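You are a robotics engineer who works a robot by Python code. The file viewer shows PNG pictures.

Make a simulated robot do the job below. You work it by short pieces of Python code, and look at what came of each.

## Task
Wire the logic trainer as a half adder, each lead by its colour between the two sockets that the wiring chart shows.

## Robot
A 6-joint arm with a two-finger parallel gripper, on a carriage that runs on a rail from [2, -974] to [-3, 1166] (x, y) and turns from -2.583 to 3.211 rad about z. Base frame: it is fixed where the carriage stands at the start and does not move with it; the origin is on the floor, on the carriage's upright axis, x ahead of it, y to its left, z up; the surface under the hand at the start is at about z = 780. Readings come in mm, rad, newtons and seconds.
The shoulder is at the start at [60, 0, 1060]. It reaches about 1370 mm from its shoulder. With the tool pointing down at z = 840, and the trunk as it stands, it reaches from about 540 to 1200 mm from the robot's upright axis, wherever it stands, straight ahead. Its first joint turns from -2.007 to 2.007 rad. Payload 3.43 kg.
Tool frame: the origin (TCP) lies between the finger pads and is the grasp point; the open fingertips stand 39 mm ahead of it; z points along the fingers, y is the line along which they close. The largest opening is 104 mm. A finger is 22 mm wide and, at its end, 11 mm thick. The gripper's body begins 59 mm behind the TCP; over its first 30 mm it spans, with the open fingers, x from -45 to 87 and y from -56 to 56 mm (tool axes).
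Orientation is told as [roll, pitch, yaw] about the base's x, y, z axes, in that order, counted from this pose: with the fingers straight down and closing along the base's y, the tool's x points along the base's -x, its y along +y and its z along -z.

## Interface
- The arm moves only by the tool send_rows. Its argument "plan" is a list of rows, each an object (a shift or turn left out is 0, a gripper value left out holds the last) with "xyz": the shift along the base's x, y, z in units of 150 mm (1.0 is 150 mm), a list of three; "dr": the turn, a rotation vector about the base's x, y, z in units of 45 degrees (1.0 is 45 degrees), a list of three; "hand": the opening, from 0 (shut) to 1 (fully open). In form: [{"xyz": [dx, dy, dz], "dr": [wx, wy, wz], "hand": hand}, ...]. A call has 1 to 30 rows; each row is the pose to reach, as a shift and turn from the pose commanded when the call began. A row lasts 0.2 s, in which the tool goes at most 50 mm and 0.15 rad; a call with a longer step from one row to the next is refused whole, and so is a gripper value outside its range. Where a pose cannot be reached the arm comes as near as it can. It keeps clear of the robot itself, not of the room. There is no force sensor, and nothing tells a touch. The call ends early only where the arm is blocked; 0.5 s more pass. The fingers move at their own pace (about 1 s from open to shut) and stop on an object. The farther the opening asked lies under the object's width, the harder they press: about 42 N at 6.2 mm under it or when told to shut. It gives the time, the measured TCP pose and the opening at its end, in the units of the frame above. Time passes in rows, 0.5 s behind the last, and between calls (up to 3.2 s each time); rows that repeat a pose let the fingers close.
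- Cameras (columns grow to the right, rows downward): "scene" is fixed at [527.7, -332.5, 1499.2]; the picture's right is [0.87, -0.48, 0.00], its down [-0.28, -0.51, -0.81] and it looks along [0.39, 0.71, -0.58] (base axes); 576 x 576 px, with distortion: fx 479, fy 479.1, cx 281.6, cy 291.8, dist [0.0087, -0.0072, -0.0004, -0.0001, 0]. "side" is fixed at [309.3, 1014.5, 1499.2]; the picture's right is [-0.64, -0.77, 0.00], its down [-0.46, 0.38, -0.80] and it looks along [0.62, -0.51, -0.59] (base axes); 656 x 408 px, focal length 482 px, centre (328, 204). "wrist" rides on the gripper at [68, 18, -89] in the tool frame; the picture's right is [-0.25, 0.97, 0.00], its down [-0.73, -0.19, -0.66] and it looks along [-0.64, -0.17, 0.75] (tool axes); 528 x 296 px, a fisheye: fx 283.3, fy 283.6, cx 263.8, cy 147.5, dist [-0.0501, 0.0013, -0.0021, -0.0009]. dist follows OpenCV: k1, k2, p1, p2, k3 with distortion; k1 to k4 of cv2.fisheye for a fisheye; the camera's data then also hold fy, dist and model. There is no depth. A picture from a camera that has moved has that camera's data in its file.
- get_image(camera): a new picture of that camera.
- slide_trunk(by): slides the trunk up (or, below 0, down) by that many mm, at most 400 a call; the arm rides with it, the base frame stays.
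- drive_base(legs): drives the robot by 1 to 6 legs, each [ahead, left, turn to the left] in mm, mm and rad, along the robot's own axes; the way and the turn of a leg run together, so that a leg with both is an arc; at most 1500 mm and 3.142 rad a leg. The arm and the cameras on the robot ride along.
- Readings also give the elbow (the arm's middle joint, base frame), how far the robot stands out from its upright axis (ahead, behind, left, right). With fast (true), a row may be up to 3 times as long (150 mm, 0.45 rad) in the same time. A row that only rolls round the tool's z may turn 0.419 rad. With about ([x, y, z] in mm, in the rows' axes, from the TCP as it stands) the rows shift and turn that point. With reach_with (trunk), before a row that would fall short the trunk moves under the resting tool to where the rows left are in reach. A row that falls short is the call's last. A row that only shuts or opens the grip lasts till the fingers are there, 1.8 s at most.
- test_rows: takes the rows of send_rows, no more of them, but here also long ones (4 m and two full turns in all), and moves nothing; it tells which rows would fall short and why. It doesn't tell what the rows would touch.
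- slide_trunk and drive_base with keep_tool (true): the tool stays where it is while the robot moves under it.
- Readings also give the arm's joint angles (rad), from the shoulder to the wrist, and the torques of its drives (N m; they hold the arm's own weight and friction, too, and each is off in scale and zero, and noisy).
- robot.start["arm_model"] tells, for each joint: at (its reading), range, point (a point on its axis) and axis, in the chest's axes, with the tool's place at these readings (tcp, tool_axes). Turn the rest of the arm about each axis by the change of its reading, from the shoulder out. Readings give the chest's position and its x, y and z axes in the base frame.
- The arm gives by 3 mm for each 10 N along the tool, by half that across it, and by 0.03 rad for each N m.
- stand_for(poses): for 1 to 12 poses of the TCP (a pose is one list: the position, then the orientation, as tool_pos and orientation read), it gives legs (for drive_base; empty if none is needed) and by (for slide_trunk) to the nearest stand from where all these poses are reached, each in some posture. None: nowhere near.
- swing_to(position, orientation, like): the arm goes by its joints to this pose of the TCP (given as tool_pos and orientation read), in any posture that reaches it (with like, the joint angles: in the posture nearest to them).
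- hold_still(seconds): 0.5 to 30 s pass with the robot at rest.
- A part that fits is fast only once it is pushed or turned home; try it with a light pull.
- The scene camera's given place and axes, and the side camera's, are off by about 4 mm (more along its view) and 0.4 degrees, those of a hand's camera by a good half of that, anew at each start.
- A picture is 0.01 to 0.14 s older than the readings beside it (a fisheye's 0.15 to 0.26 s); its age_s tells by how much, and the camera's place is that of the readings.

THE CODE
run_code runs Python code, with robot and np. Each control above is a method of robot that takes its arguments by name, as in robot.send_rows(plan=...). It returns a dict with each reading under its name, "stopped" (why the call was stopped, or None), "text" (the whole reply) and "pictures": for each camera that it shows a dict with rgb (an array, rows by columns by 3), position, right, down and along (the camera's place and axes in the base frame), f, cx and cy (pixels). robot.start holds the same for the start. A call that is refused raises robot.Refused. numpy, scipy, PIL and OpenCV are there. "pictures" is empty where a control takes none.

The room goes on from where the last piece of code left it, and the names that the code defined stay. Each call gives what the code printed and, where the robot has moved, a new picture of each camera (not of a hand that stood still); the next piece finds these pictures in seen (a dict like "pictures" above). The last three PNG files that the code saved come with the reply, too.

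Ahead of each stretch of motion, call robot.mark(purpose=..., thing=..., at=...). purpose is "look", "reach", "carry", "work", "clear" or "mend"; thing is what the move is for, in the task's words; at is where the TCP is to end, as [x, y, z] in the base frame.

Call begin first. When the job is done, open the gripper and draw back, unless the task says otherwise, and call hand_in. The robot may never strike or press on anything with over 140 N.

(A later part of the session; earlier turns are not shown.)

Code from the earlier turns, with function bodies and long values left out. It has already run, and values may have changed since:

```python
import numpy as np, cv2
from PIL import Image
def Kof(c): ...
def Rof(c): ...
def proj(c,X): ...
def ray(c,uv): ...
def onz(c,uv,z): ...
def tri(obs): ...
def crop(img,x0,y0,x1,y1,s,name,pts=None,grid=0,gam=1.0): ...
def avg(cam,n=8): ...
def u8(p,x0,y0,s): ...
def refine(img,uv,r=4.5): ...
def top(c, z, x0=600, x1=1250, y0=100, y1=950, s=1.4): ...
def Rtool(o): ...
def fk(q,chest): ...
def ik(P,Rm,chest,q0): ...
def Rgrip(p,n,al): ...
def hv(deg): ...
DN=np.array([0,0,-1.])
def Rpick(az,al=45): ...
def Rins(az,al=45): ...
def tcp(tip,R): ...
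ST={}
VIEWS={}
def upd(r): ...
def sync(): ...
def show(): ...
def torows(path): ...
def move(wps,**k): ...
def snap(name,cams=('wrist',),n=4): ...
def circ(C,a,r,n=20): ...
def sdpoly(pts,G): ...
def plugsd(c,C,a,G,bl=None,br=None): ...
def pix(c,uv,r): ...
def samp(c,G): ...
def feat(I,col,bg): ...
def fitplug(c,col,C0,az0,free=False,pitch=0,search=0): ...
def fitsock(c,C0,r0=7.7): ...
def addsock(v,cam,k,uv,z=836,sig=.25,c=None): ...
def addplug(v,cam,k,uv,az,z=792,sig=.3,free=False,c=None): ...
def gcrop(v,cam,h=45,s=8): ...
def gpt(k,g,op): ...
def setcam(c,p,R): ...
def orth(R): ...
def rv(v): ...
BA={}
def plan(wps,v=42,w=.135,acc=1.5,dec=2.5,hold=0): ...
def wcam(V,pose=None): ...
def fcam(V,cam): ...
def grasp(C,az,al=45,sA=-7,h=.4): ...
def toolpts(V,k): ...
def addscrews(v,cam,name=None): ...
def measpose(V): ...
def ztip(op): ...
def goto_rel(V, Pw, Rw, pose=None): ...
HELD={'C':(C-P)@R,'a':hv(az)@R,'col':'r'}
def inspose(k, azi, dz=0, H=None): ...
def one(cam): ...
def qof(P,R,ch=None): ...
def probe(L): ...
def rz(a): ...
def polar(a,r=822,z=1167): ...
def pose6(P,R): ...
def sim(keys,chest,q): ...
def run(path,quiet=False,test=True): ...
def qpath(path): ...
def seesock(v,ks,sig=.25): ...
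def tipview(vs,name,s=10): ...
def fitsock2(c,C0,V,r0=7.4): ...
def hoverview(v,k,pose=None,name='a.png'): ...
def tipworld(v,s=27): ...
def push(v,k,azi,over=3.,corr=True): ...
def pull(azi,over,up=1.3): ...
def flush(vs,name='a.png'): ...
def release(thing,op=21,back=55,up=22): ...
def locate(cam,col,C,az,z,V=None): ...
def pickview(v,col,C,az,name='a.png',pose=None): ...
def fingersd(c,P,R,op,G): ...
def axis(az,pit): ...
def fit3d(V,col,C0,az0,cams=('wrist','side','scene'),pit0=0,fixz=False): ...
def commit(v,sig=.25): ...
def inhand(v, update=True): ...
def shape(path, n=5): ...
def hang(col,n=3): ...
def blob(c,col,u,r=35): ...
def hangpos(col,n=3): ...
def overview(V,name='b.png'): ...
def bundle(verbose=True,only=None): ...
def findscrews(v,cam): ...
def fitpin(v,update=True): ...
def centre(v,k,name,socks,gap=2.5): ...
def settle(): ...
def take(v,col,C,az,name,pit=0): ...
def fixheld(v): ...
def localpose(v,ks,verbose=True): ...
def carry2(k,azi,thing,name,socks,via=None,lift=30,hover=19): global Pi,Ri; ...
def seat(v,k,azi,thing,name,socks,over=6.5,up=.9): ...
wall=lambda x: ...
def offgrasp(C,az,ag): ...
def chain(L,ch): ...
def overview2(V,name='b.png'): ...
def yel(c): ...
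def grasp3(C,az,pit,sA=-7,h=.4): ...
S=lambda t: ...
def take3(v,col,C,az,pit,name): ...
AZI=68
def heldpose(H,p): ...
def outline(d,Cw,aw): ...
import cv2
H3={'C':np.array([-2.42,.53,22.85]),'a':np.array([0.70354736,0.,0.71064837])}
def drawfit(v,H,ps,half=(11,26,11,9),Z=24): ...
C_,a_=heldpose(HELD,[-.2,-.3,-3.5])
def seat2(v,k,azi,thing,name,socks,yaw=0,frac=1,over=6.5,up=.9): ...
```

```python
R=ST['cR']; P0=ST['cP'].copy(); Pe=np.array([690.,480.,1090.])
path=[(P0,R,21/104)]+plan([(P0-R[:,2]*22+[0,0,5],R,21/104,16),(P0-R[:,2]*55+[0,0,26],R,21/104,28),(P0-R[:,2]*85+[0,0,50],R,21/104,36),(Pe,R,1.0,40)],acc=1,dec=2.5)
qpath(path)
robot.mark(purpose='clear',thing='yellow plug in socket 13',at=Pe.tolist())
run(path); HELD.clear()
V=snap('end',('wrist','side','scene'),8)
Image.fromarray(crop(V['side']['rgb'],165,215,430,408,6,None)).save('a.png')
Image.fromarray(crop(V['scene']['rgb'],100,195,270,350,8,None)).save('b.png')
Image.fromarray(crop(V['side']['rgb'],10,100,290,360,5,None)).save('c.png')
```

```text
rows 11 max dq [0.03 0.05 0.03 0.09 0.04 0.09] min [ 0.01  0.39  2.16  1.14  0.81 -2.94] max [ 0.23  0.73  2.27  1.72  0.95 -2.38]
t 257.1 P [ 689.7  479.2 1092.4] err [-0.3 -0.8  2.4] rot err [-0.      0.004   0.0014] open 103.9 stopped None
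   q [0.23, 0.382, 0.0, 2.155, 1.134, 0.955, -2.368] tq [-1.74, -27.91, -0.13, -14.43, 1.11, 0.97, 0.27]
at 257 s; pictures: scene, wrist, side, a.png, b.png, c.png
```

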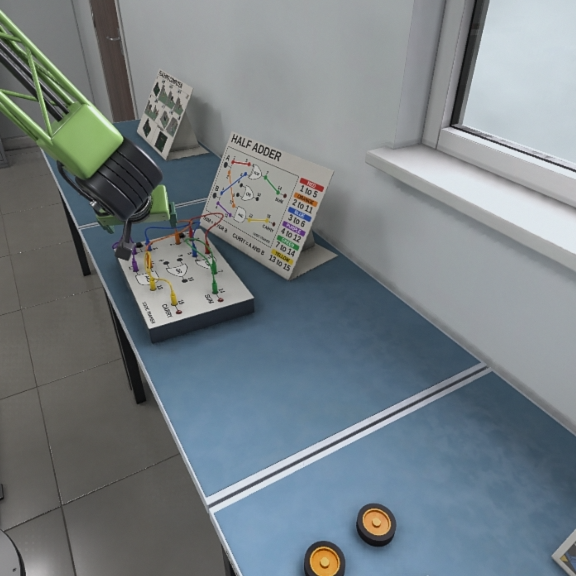

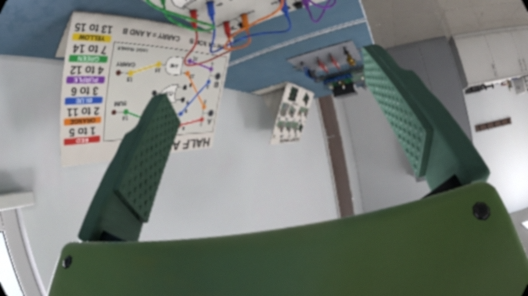

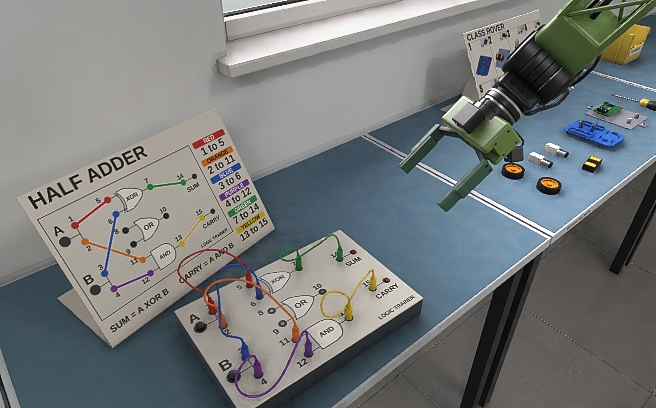

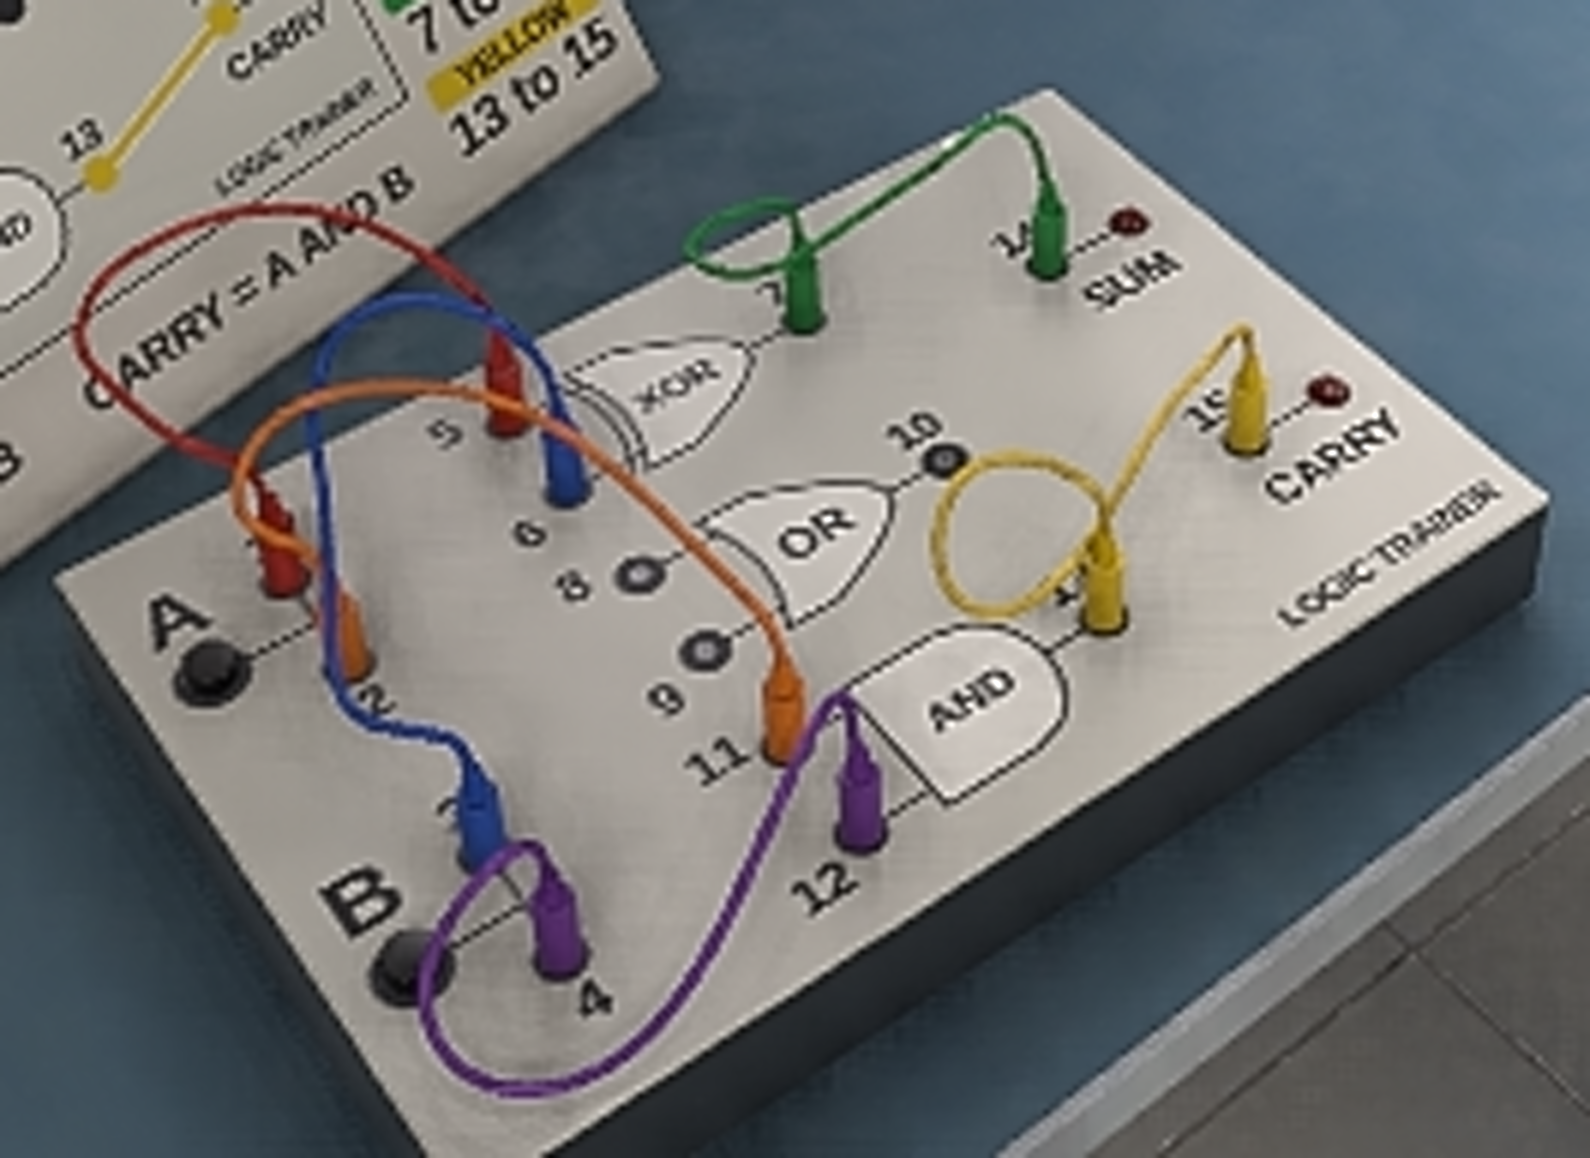

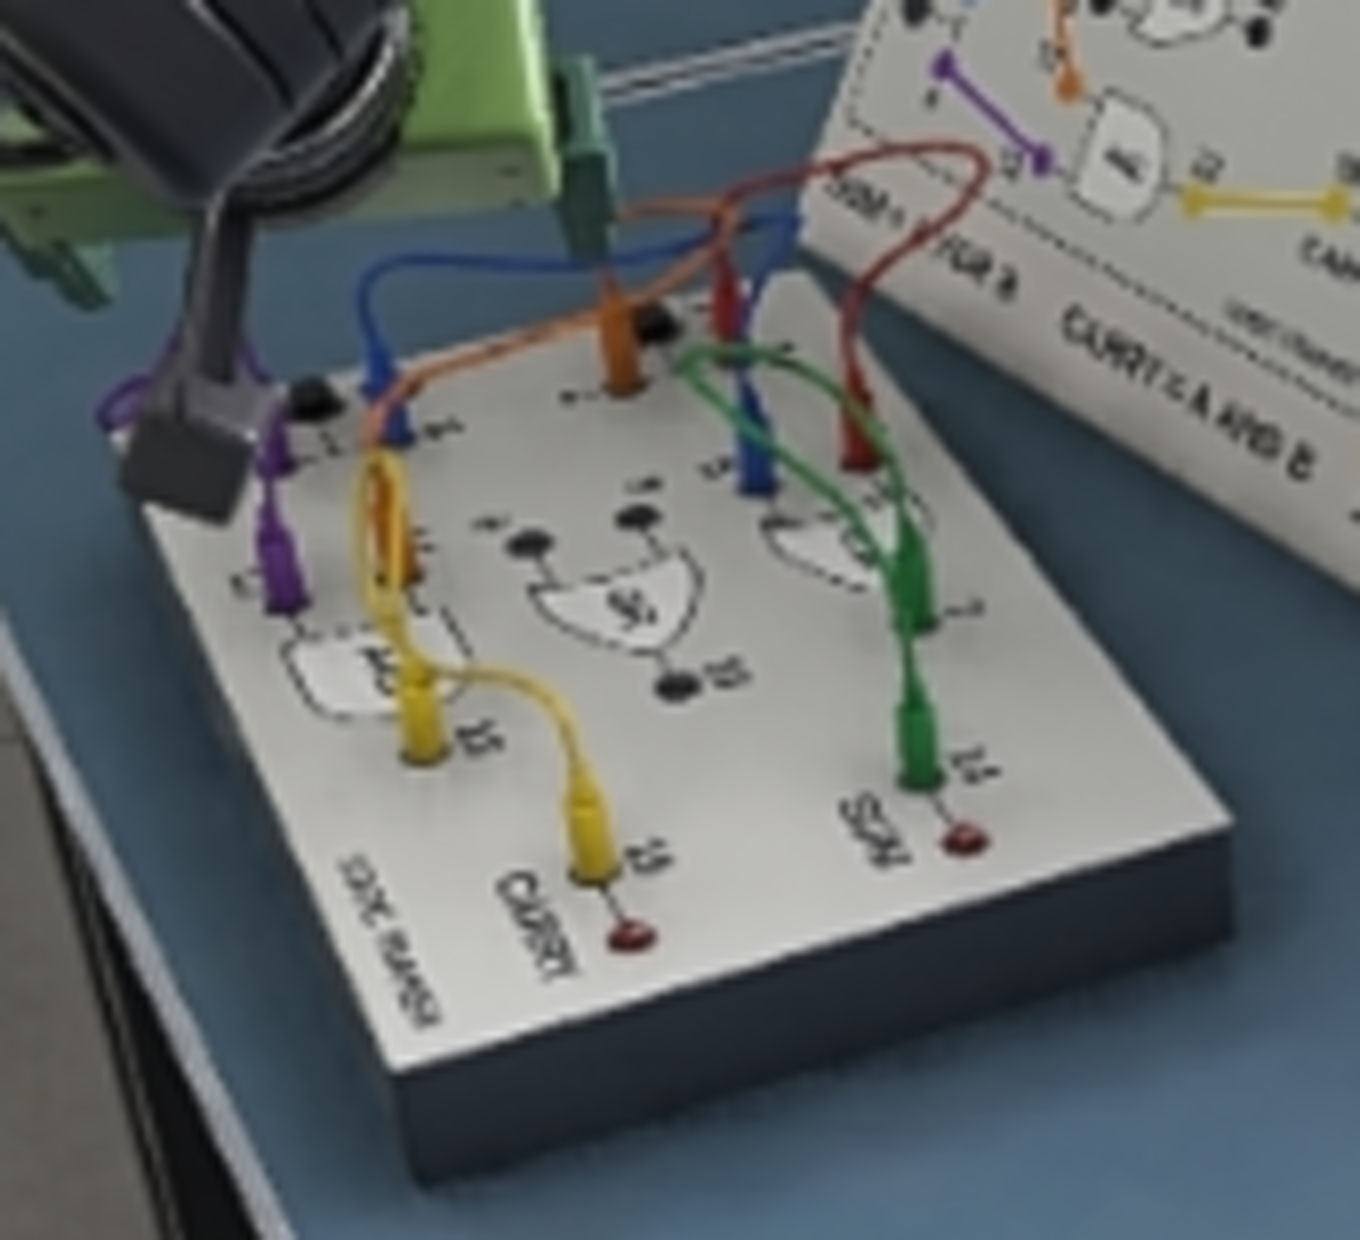

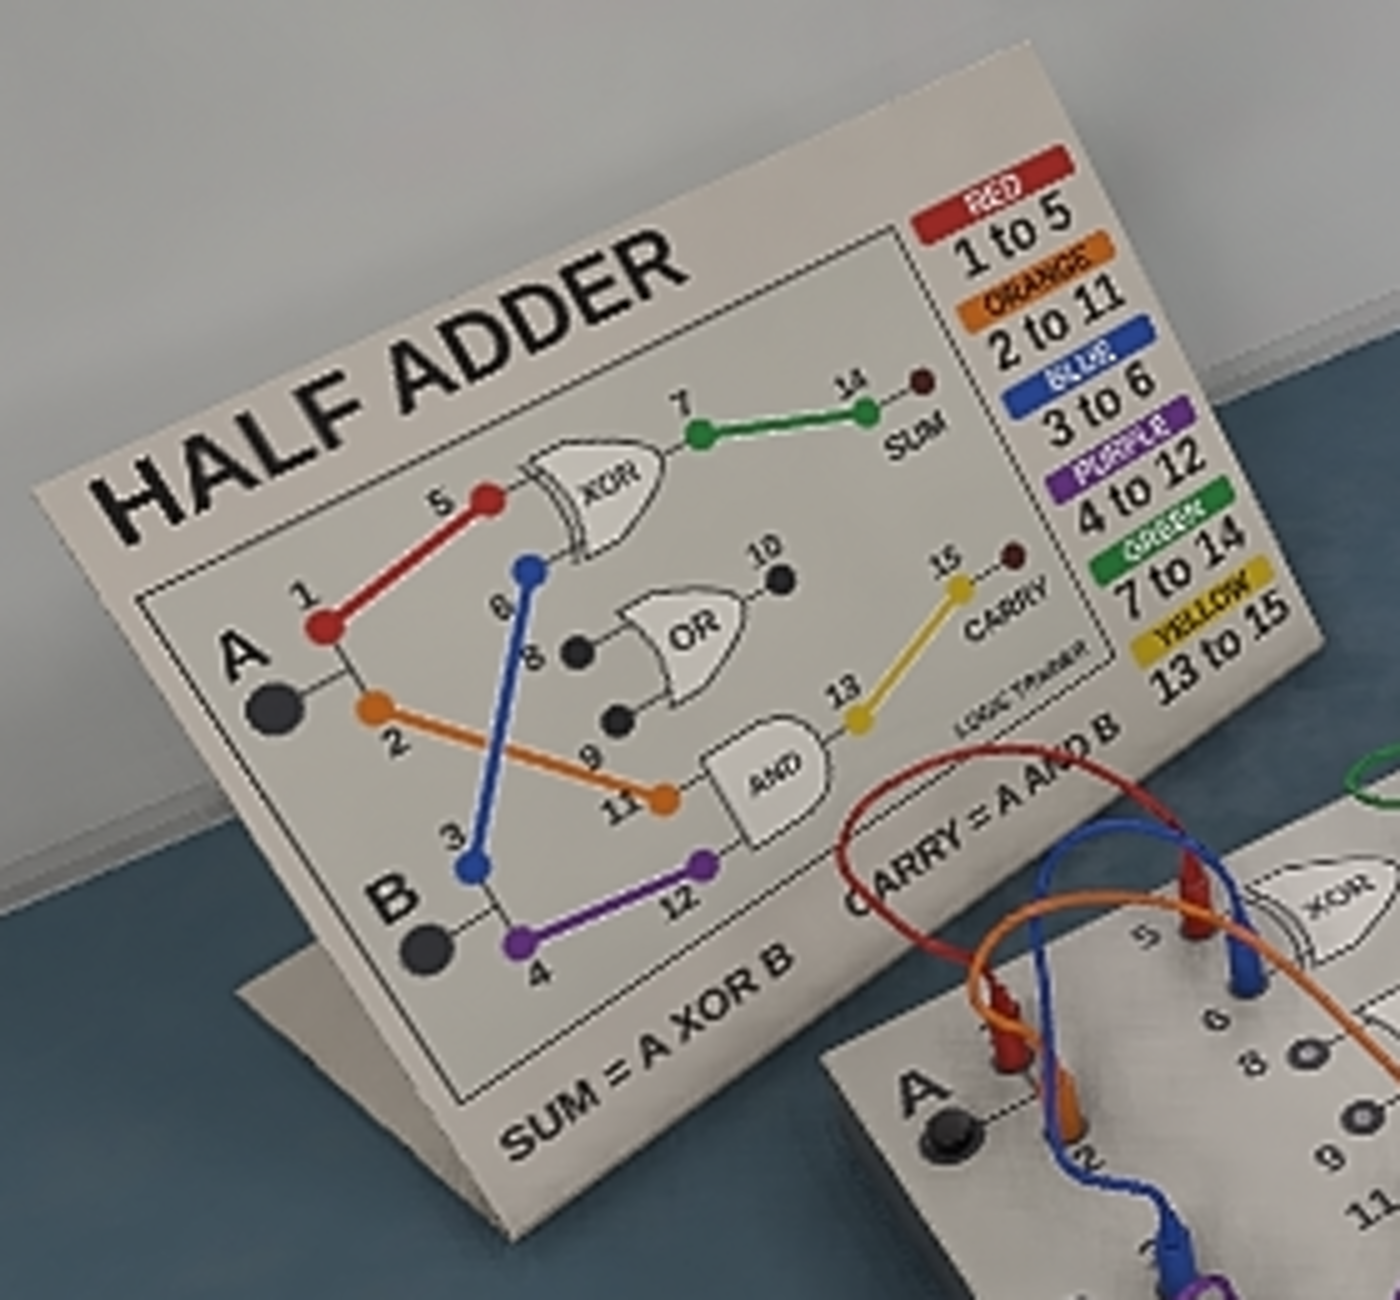

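```python
V=VIEWS['end']; rows=[]
for cam in('side','scene'):
    d=fcam(V,cam); ims=[]
    for k in (1,5,2,11,3,6,4,12,7,14,13,15):
        S_=BA['pts'][k]; u=proj(d,S_)[0].round().astype(int); x0,y0,x1,y1=u[0]-9,u[1]-22,u[0]+9,u[1]+8; Z=16
        im=cv2.resize(np.clip(255*(d['rgb'][y0:y1,x0:x1]/255.)**.75,0,255).astype(np.uint8),None,fx=Z,fy=Z,interpolation=cv2.INTER_CUBIC)
        U=outline(d,S_+[0,0,13],DN)[0]; cv2.polylines(im,[np.round((U-[x0,y0]+.5)*Z).astype(np.int32)],True,(255,255,255),1,cv2.LINE_AA)
        cv2.putText(im,str(k),(5,30),0,1,(0,0,0),2); ims.append(im)
    rows.append(np.vstack([np.hstack(ims[:6]),np.hstack(ims[6:])]))
Image.fromarray(rows[0]).save('a.png'); Image.fromarray(rows[1]).save('b.png')
D=[]
for cam in('side','scene'):
    a=VIEWS['v0'][cam]['rgb'].astype(float); b=V[cam]['rgb'].astype(float); b=b*np.median(a,(0,1))/np.median(b,(0,1))
    e=np.clip(np.abs(a-b)*3,0,255).astype(np.uint8); D.append(np.pad(e,((0,576-e.shape[0]),(0,0),(0,0))))
Image.fromarray(np.hstack(D)).save('c.png')
```

```text
at 257 s; pictures: a.png, b.png, c.png
```

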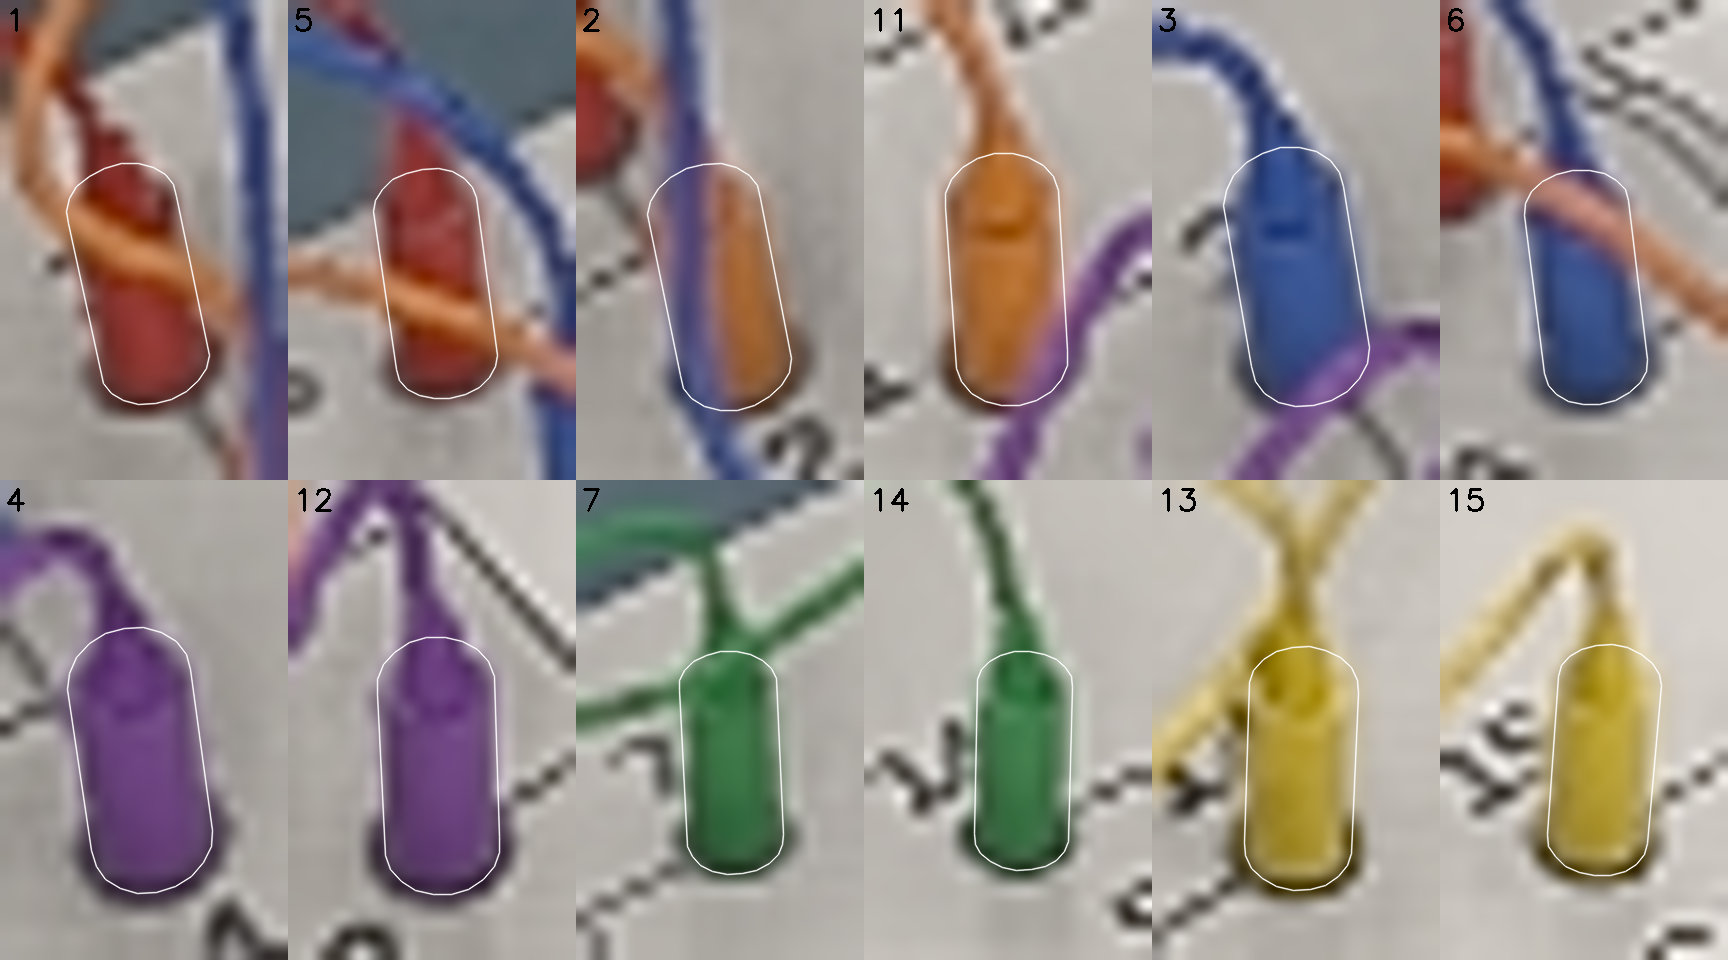

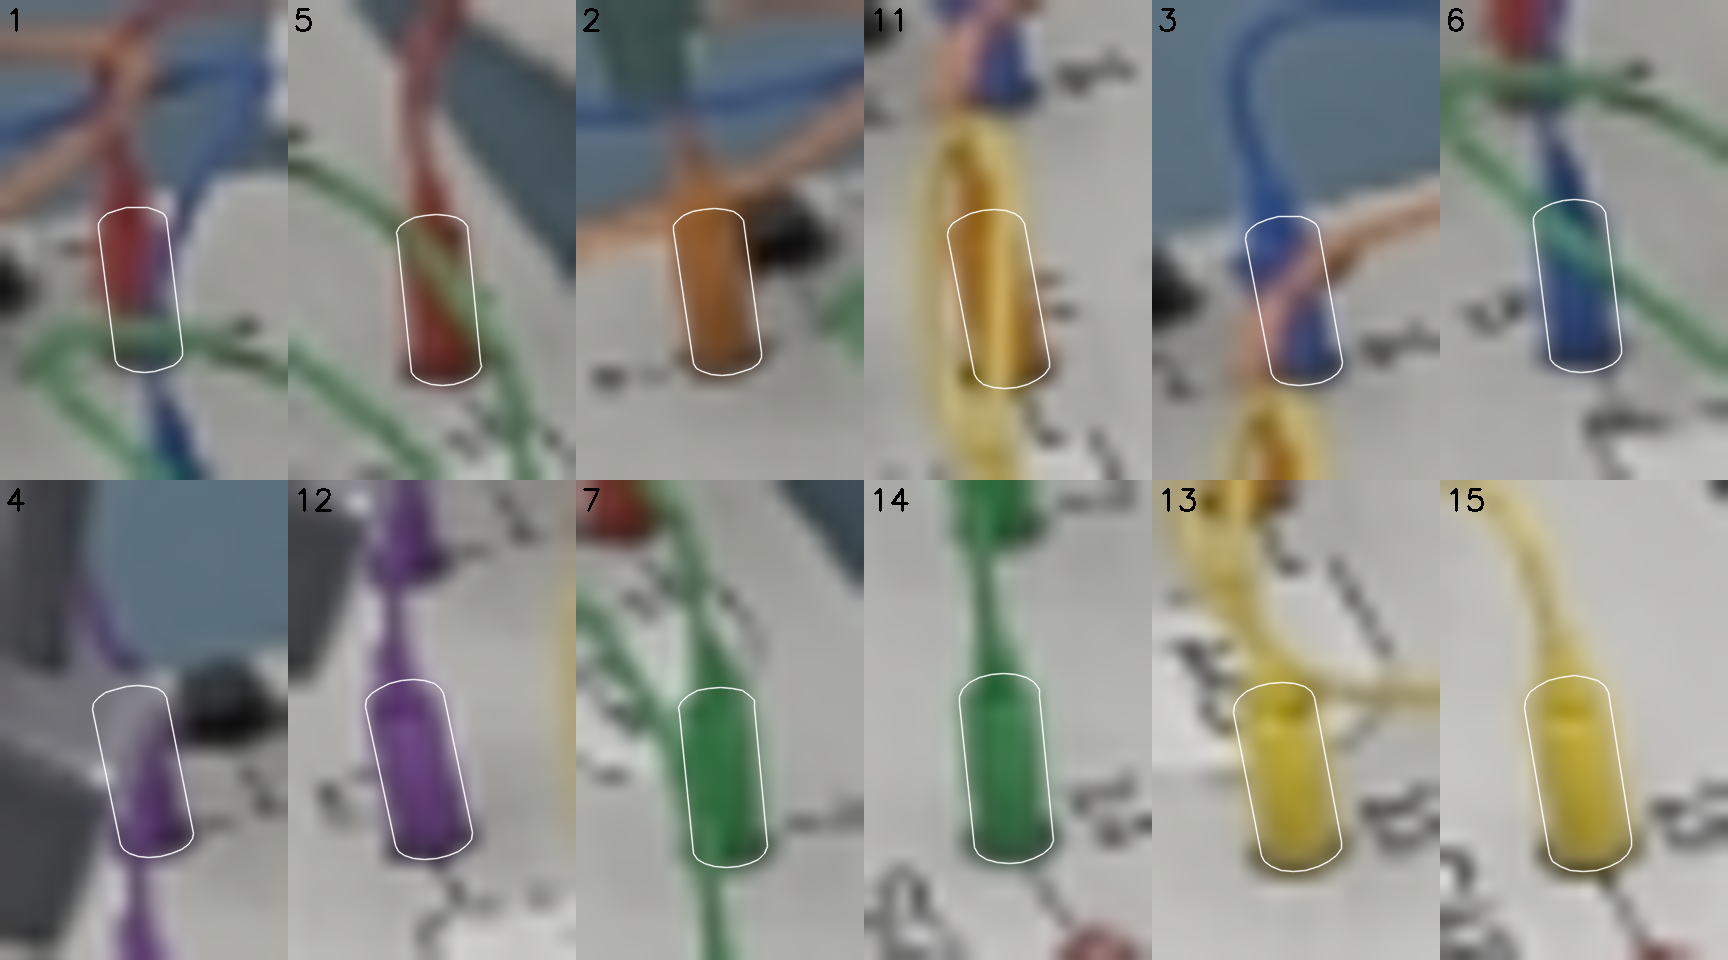

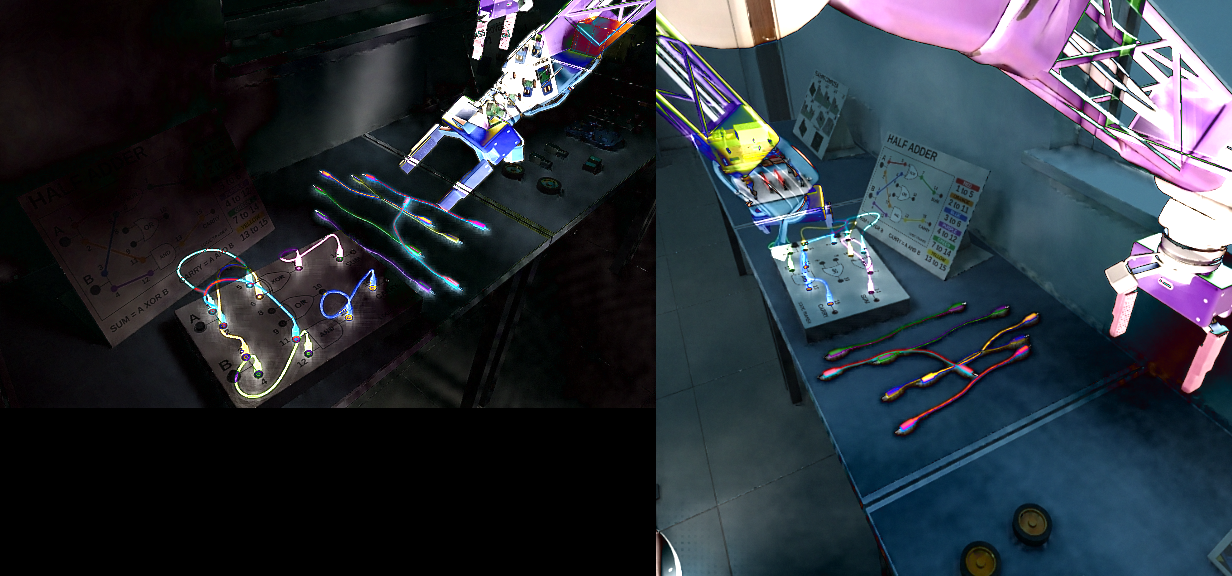

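Request:
hand_in()

```text
Handed in.
```

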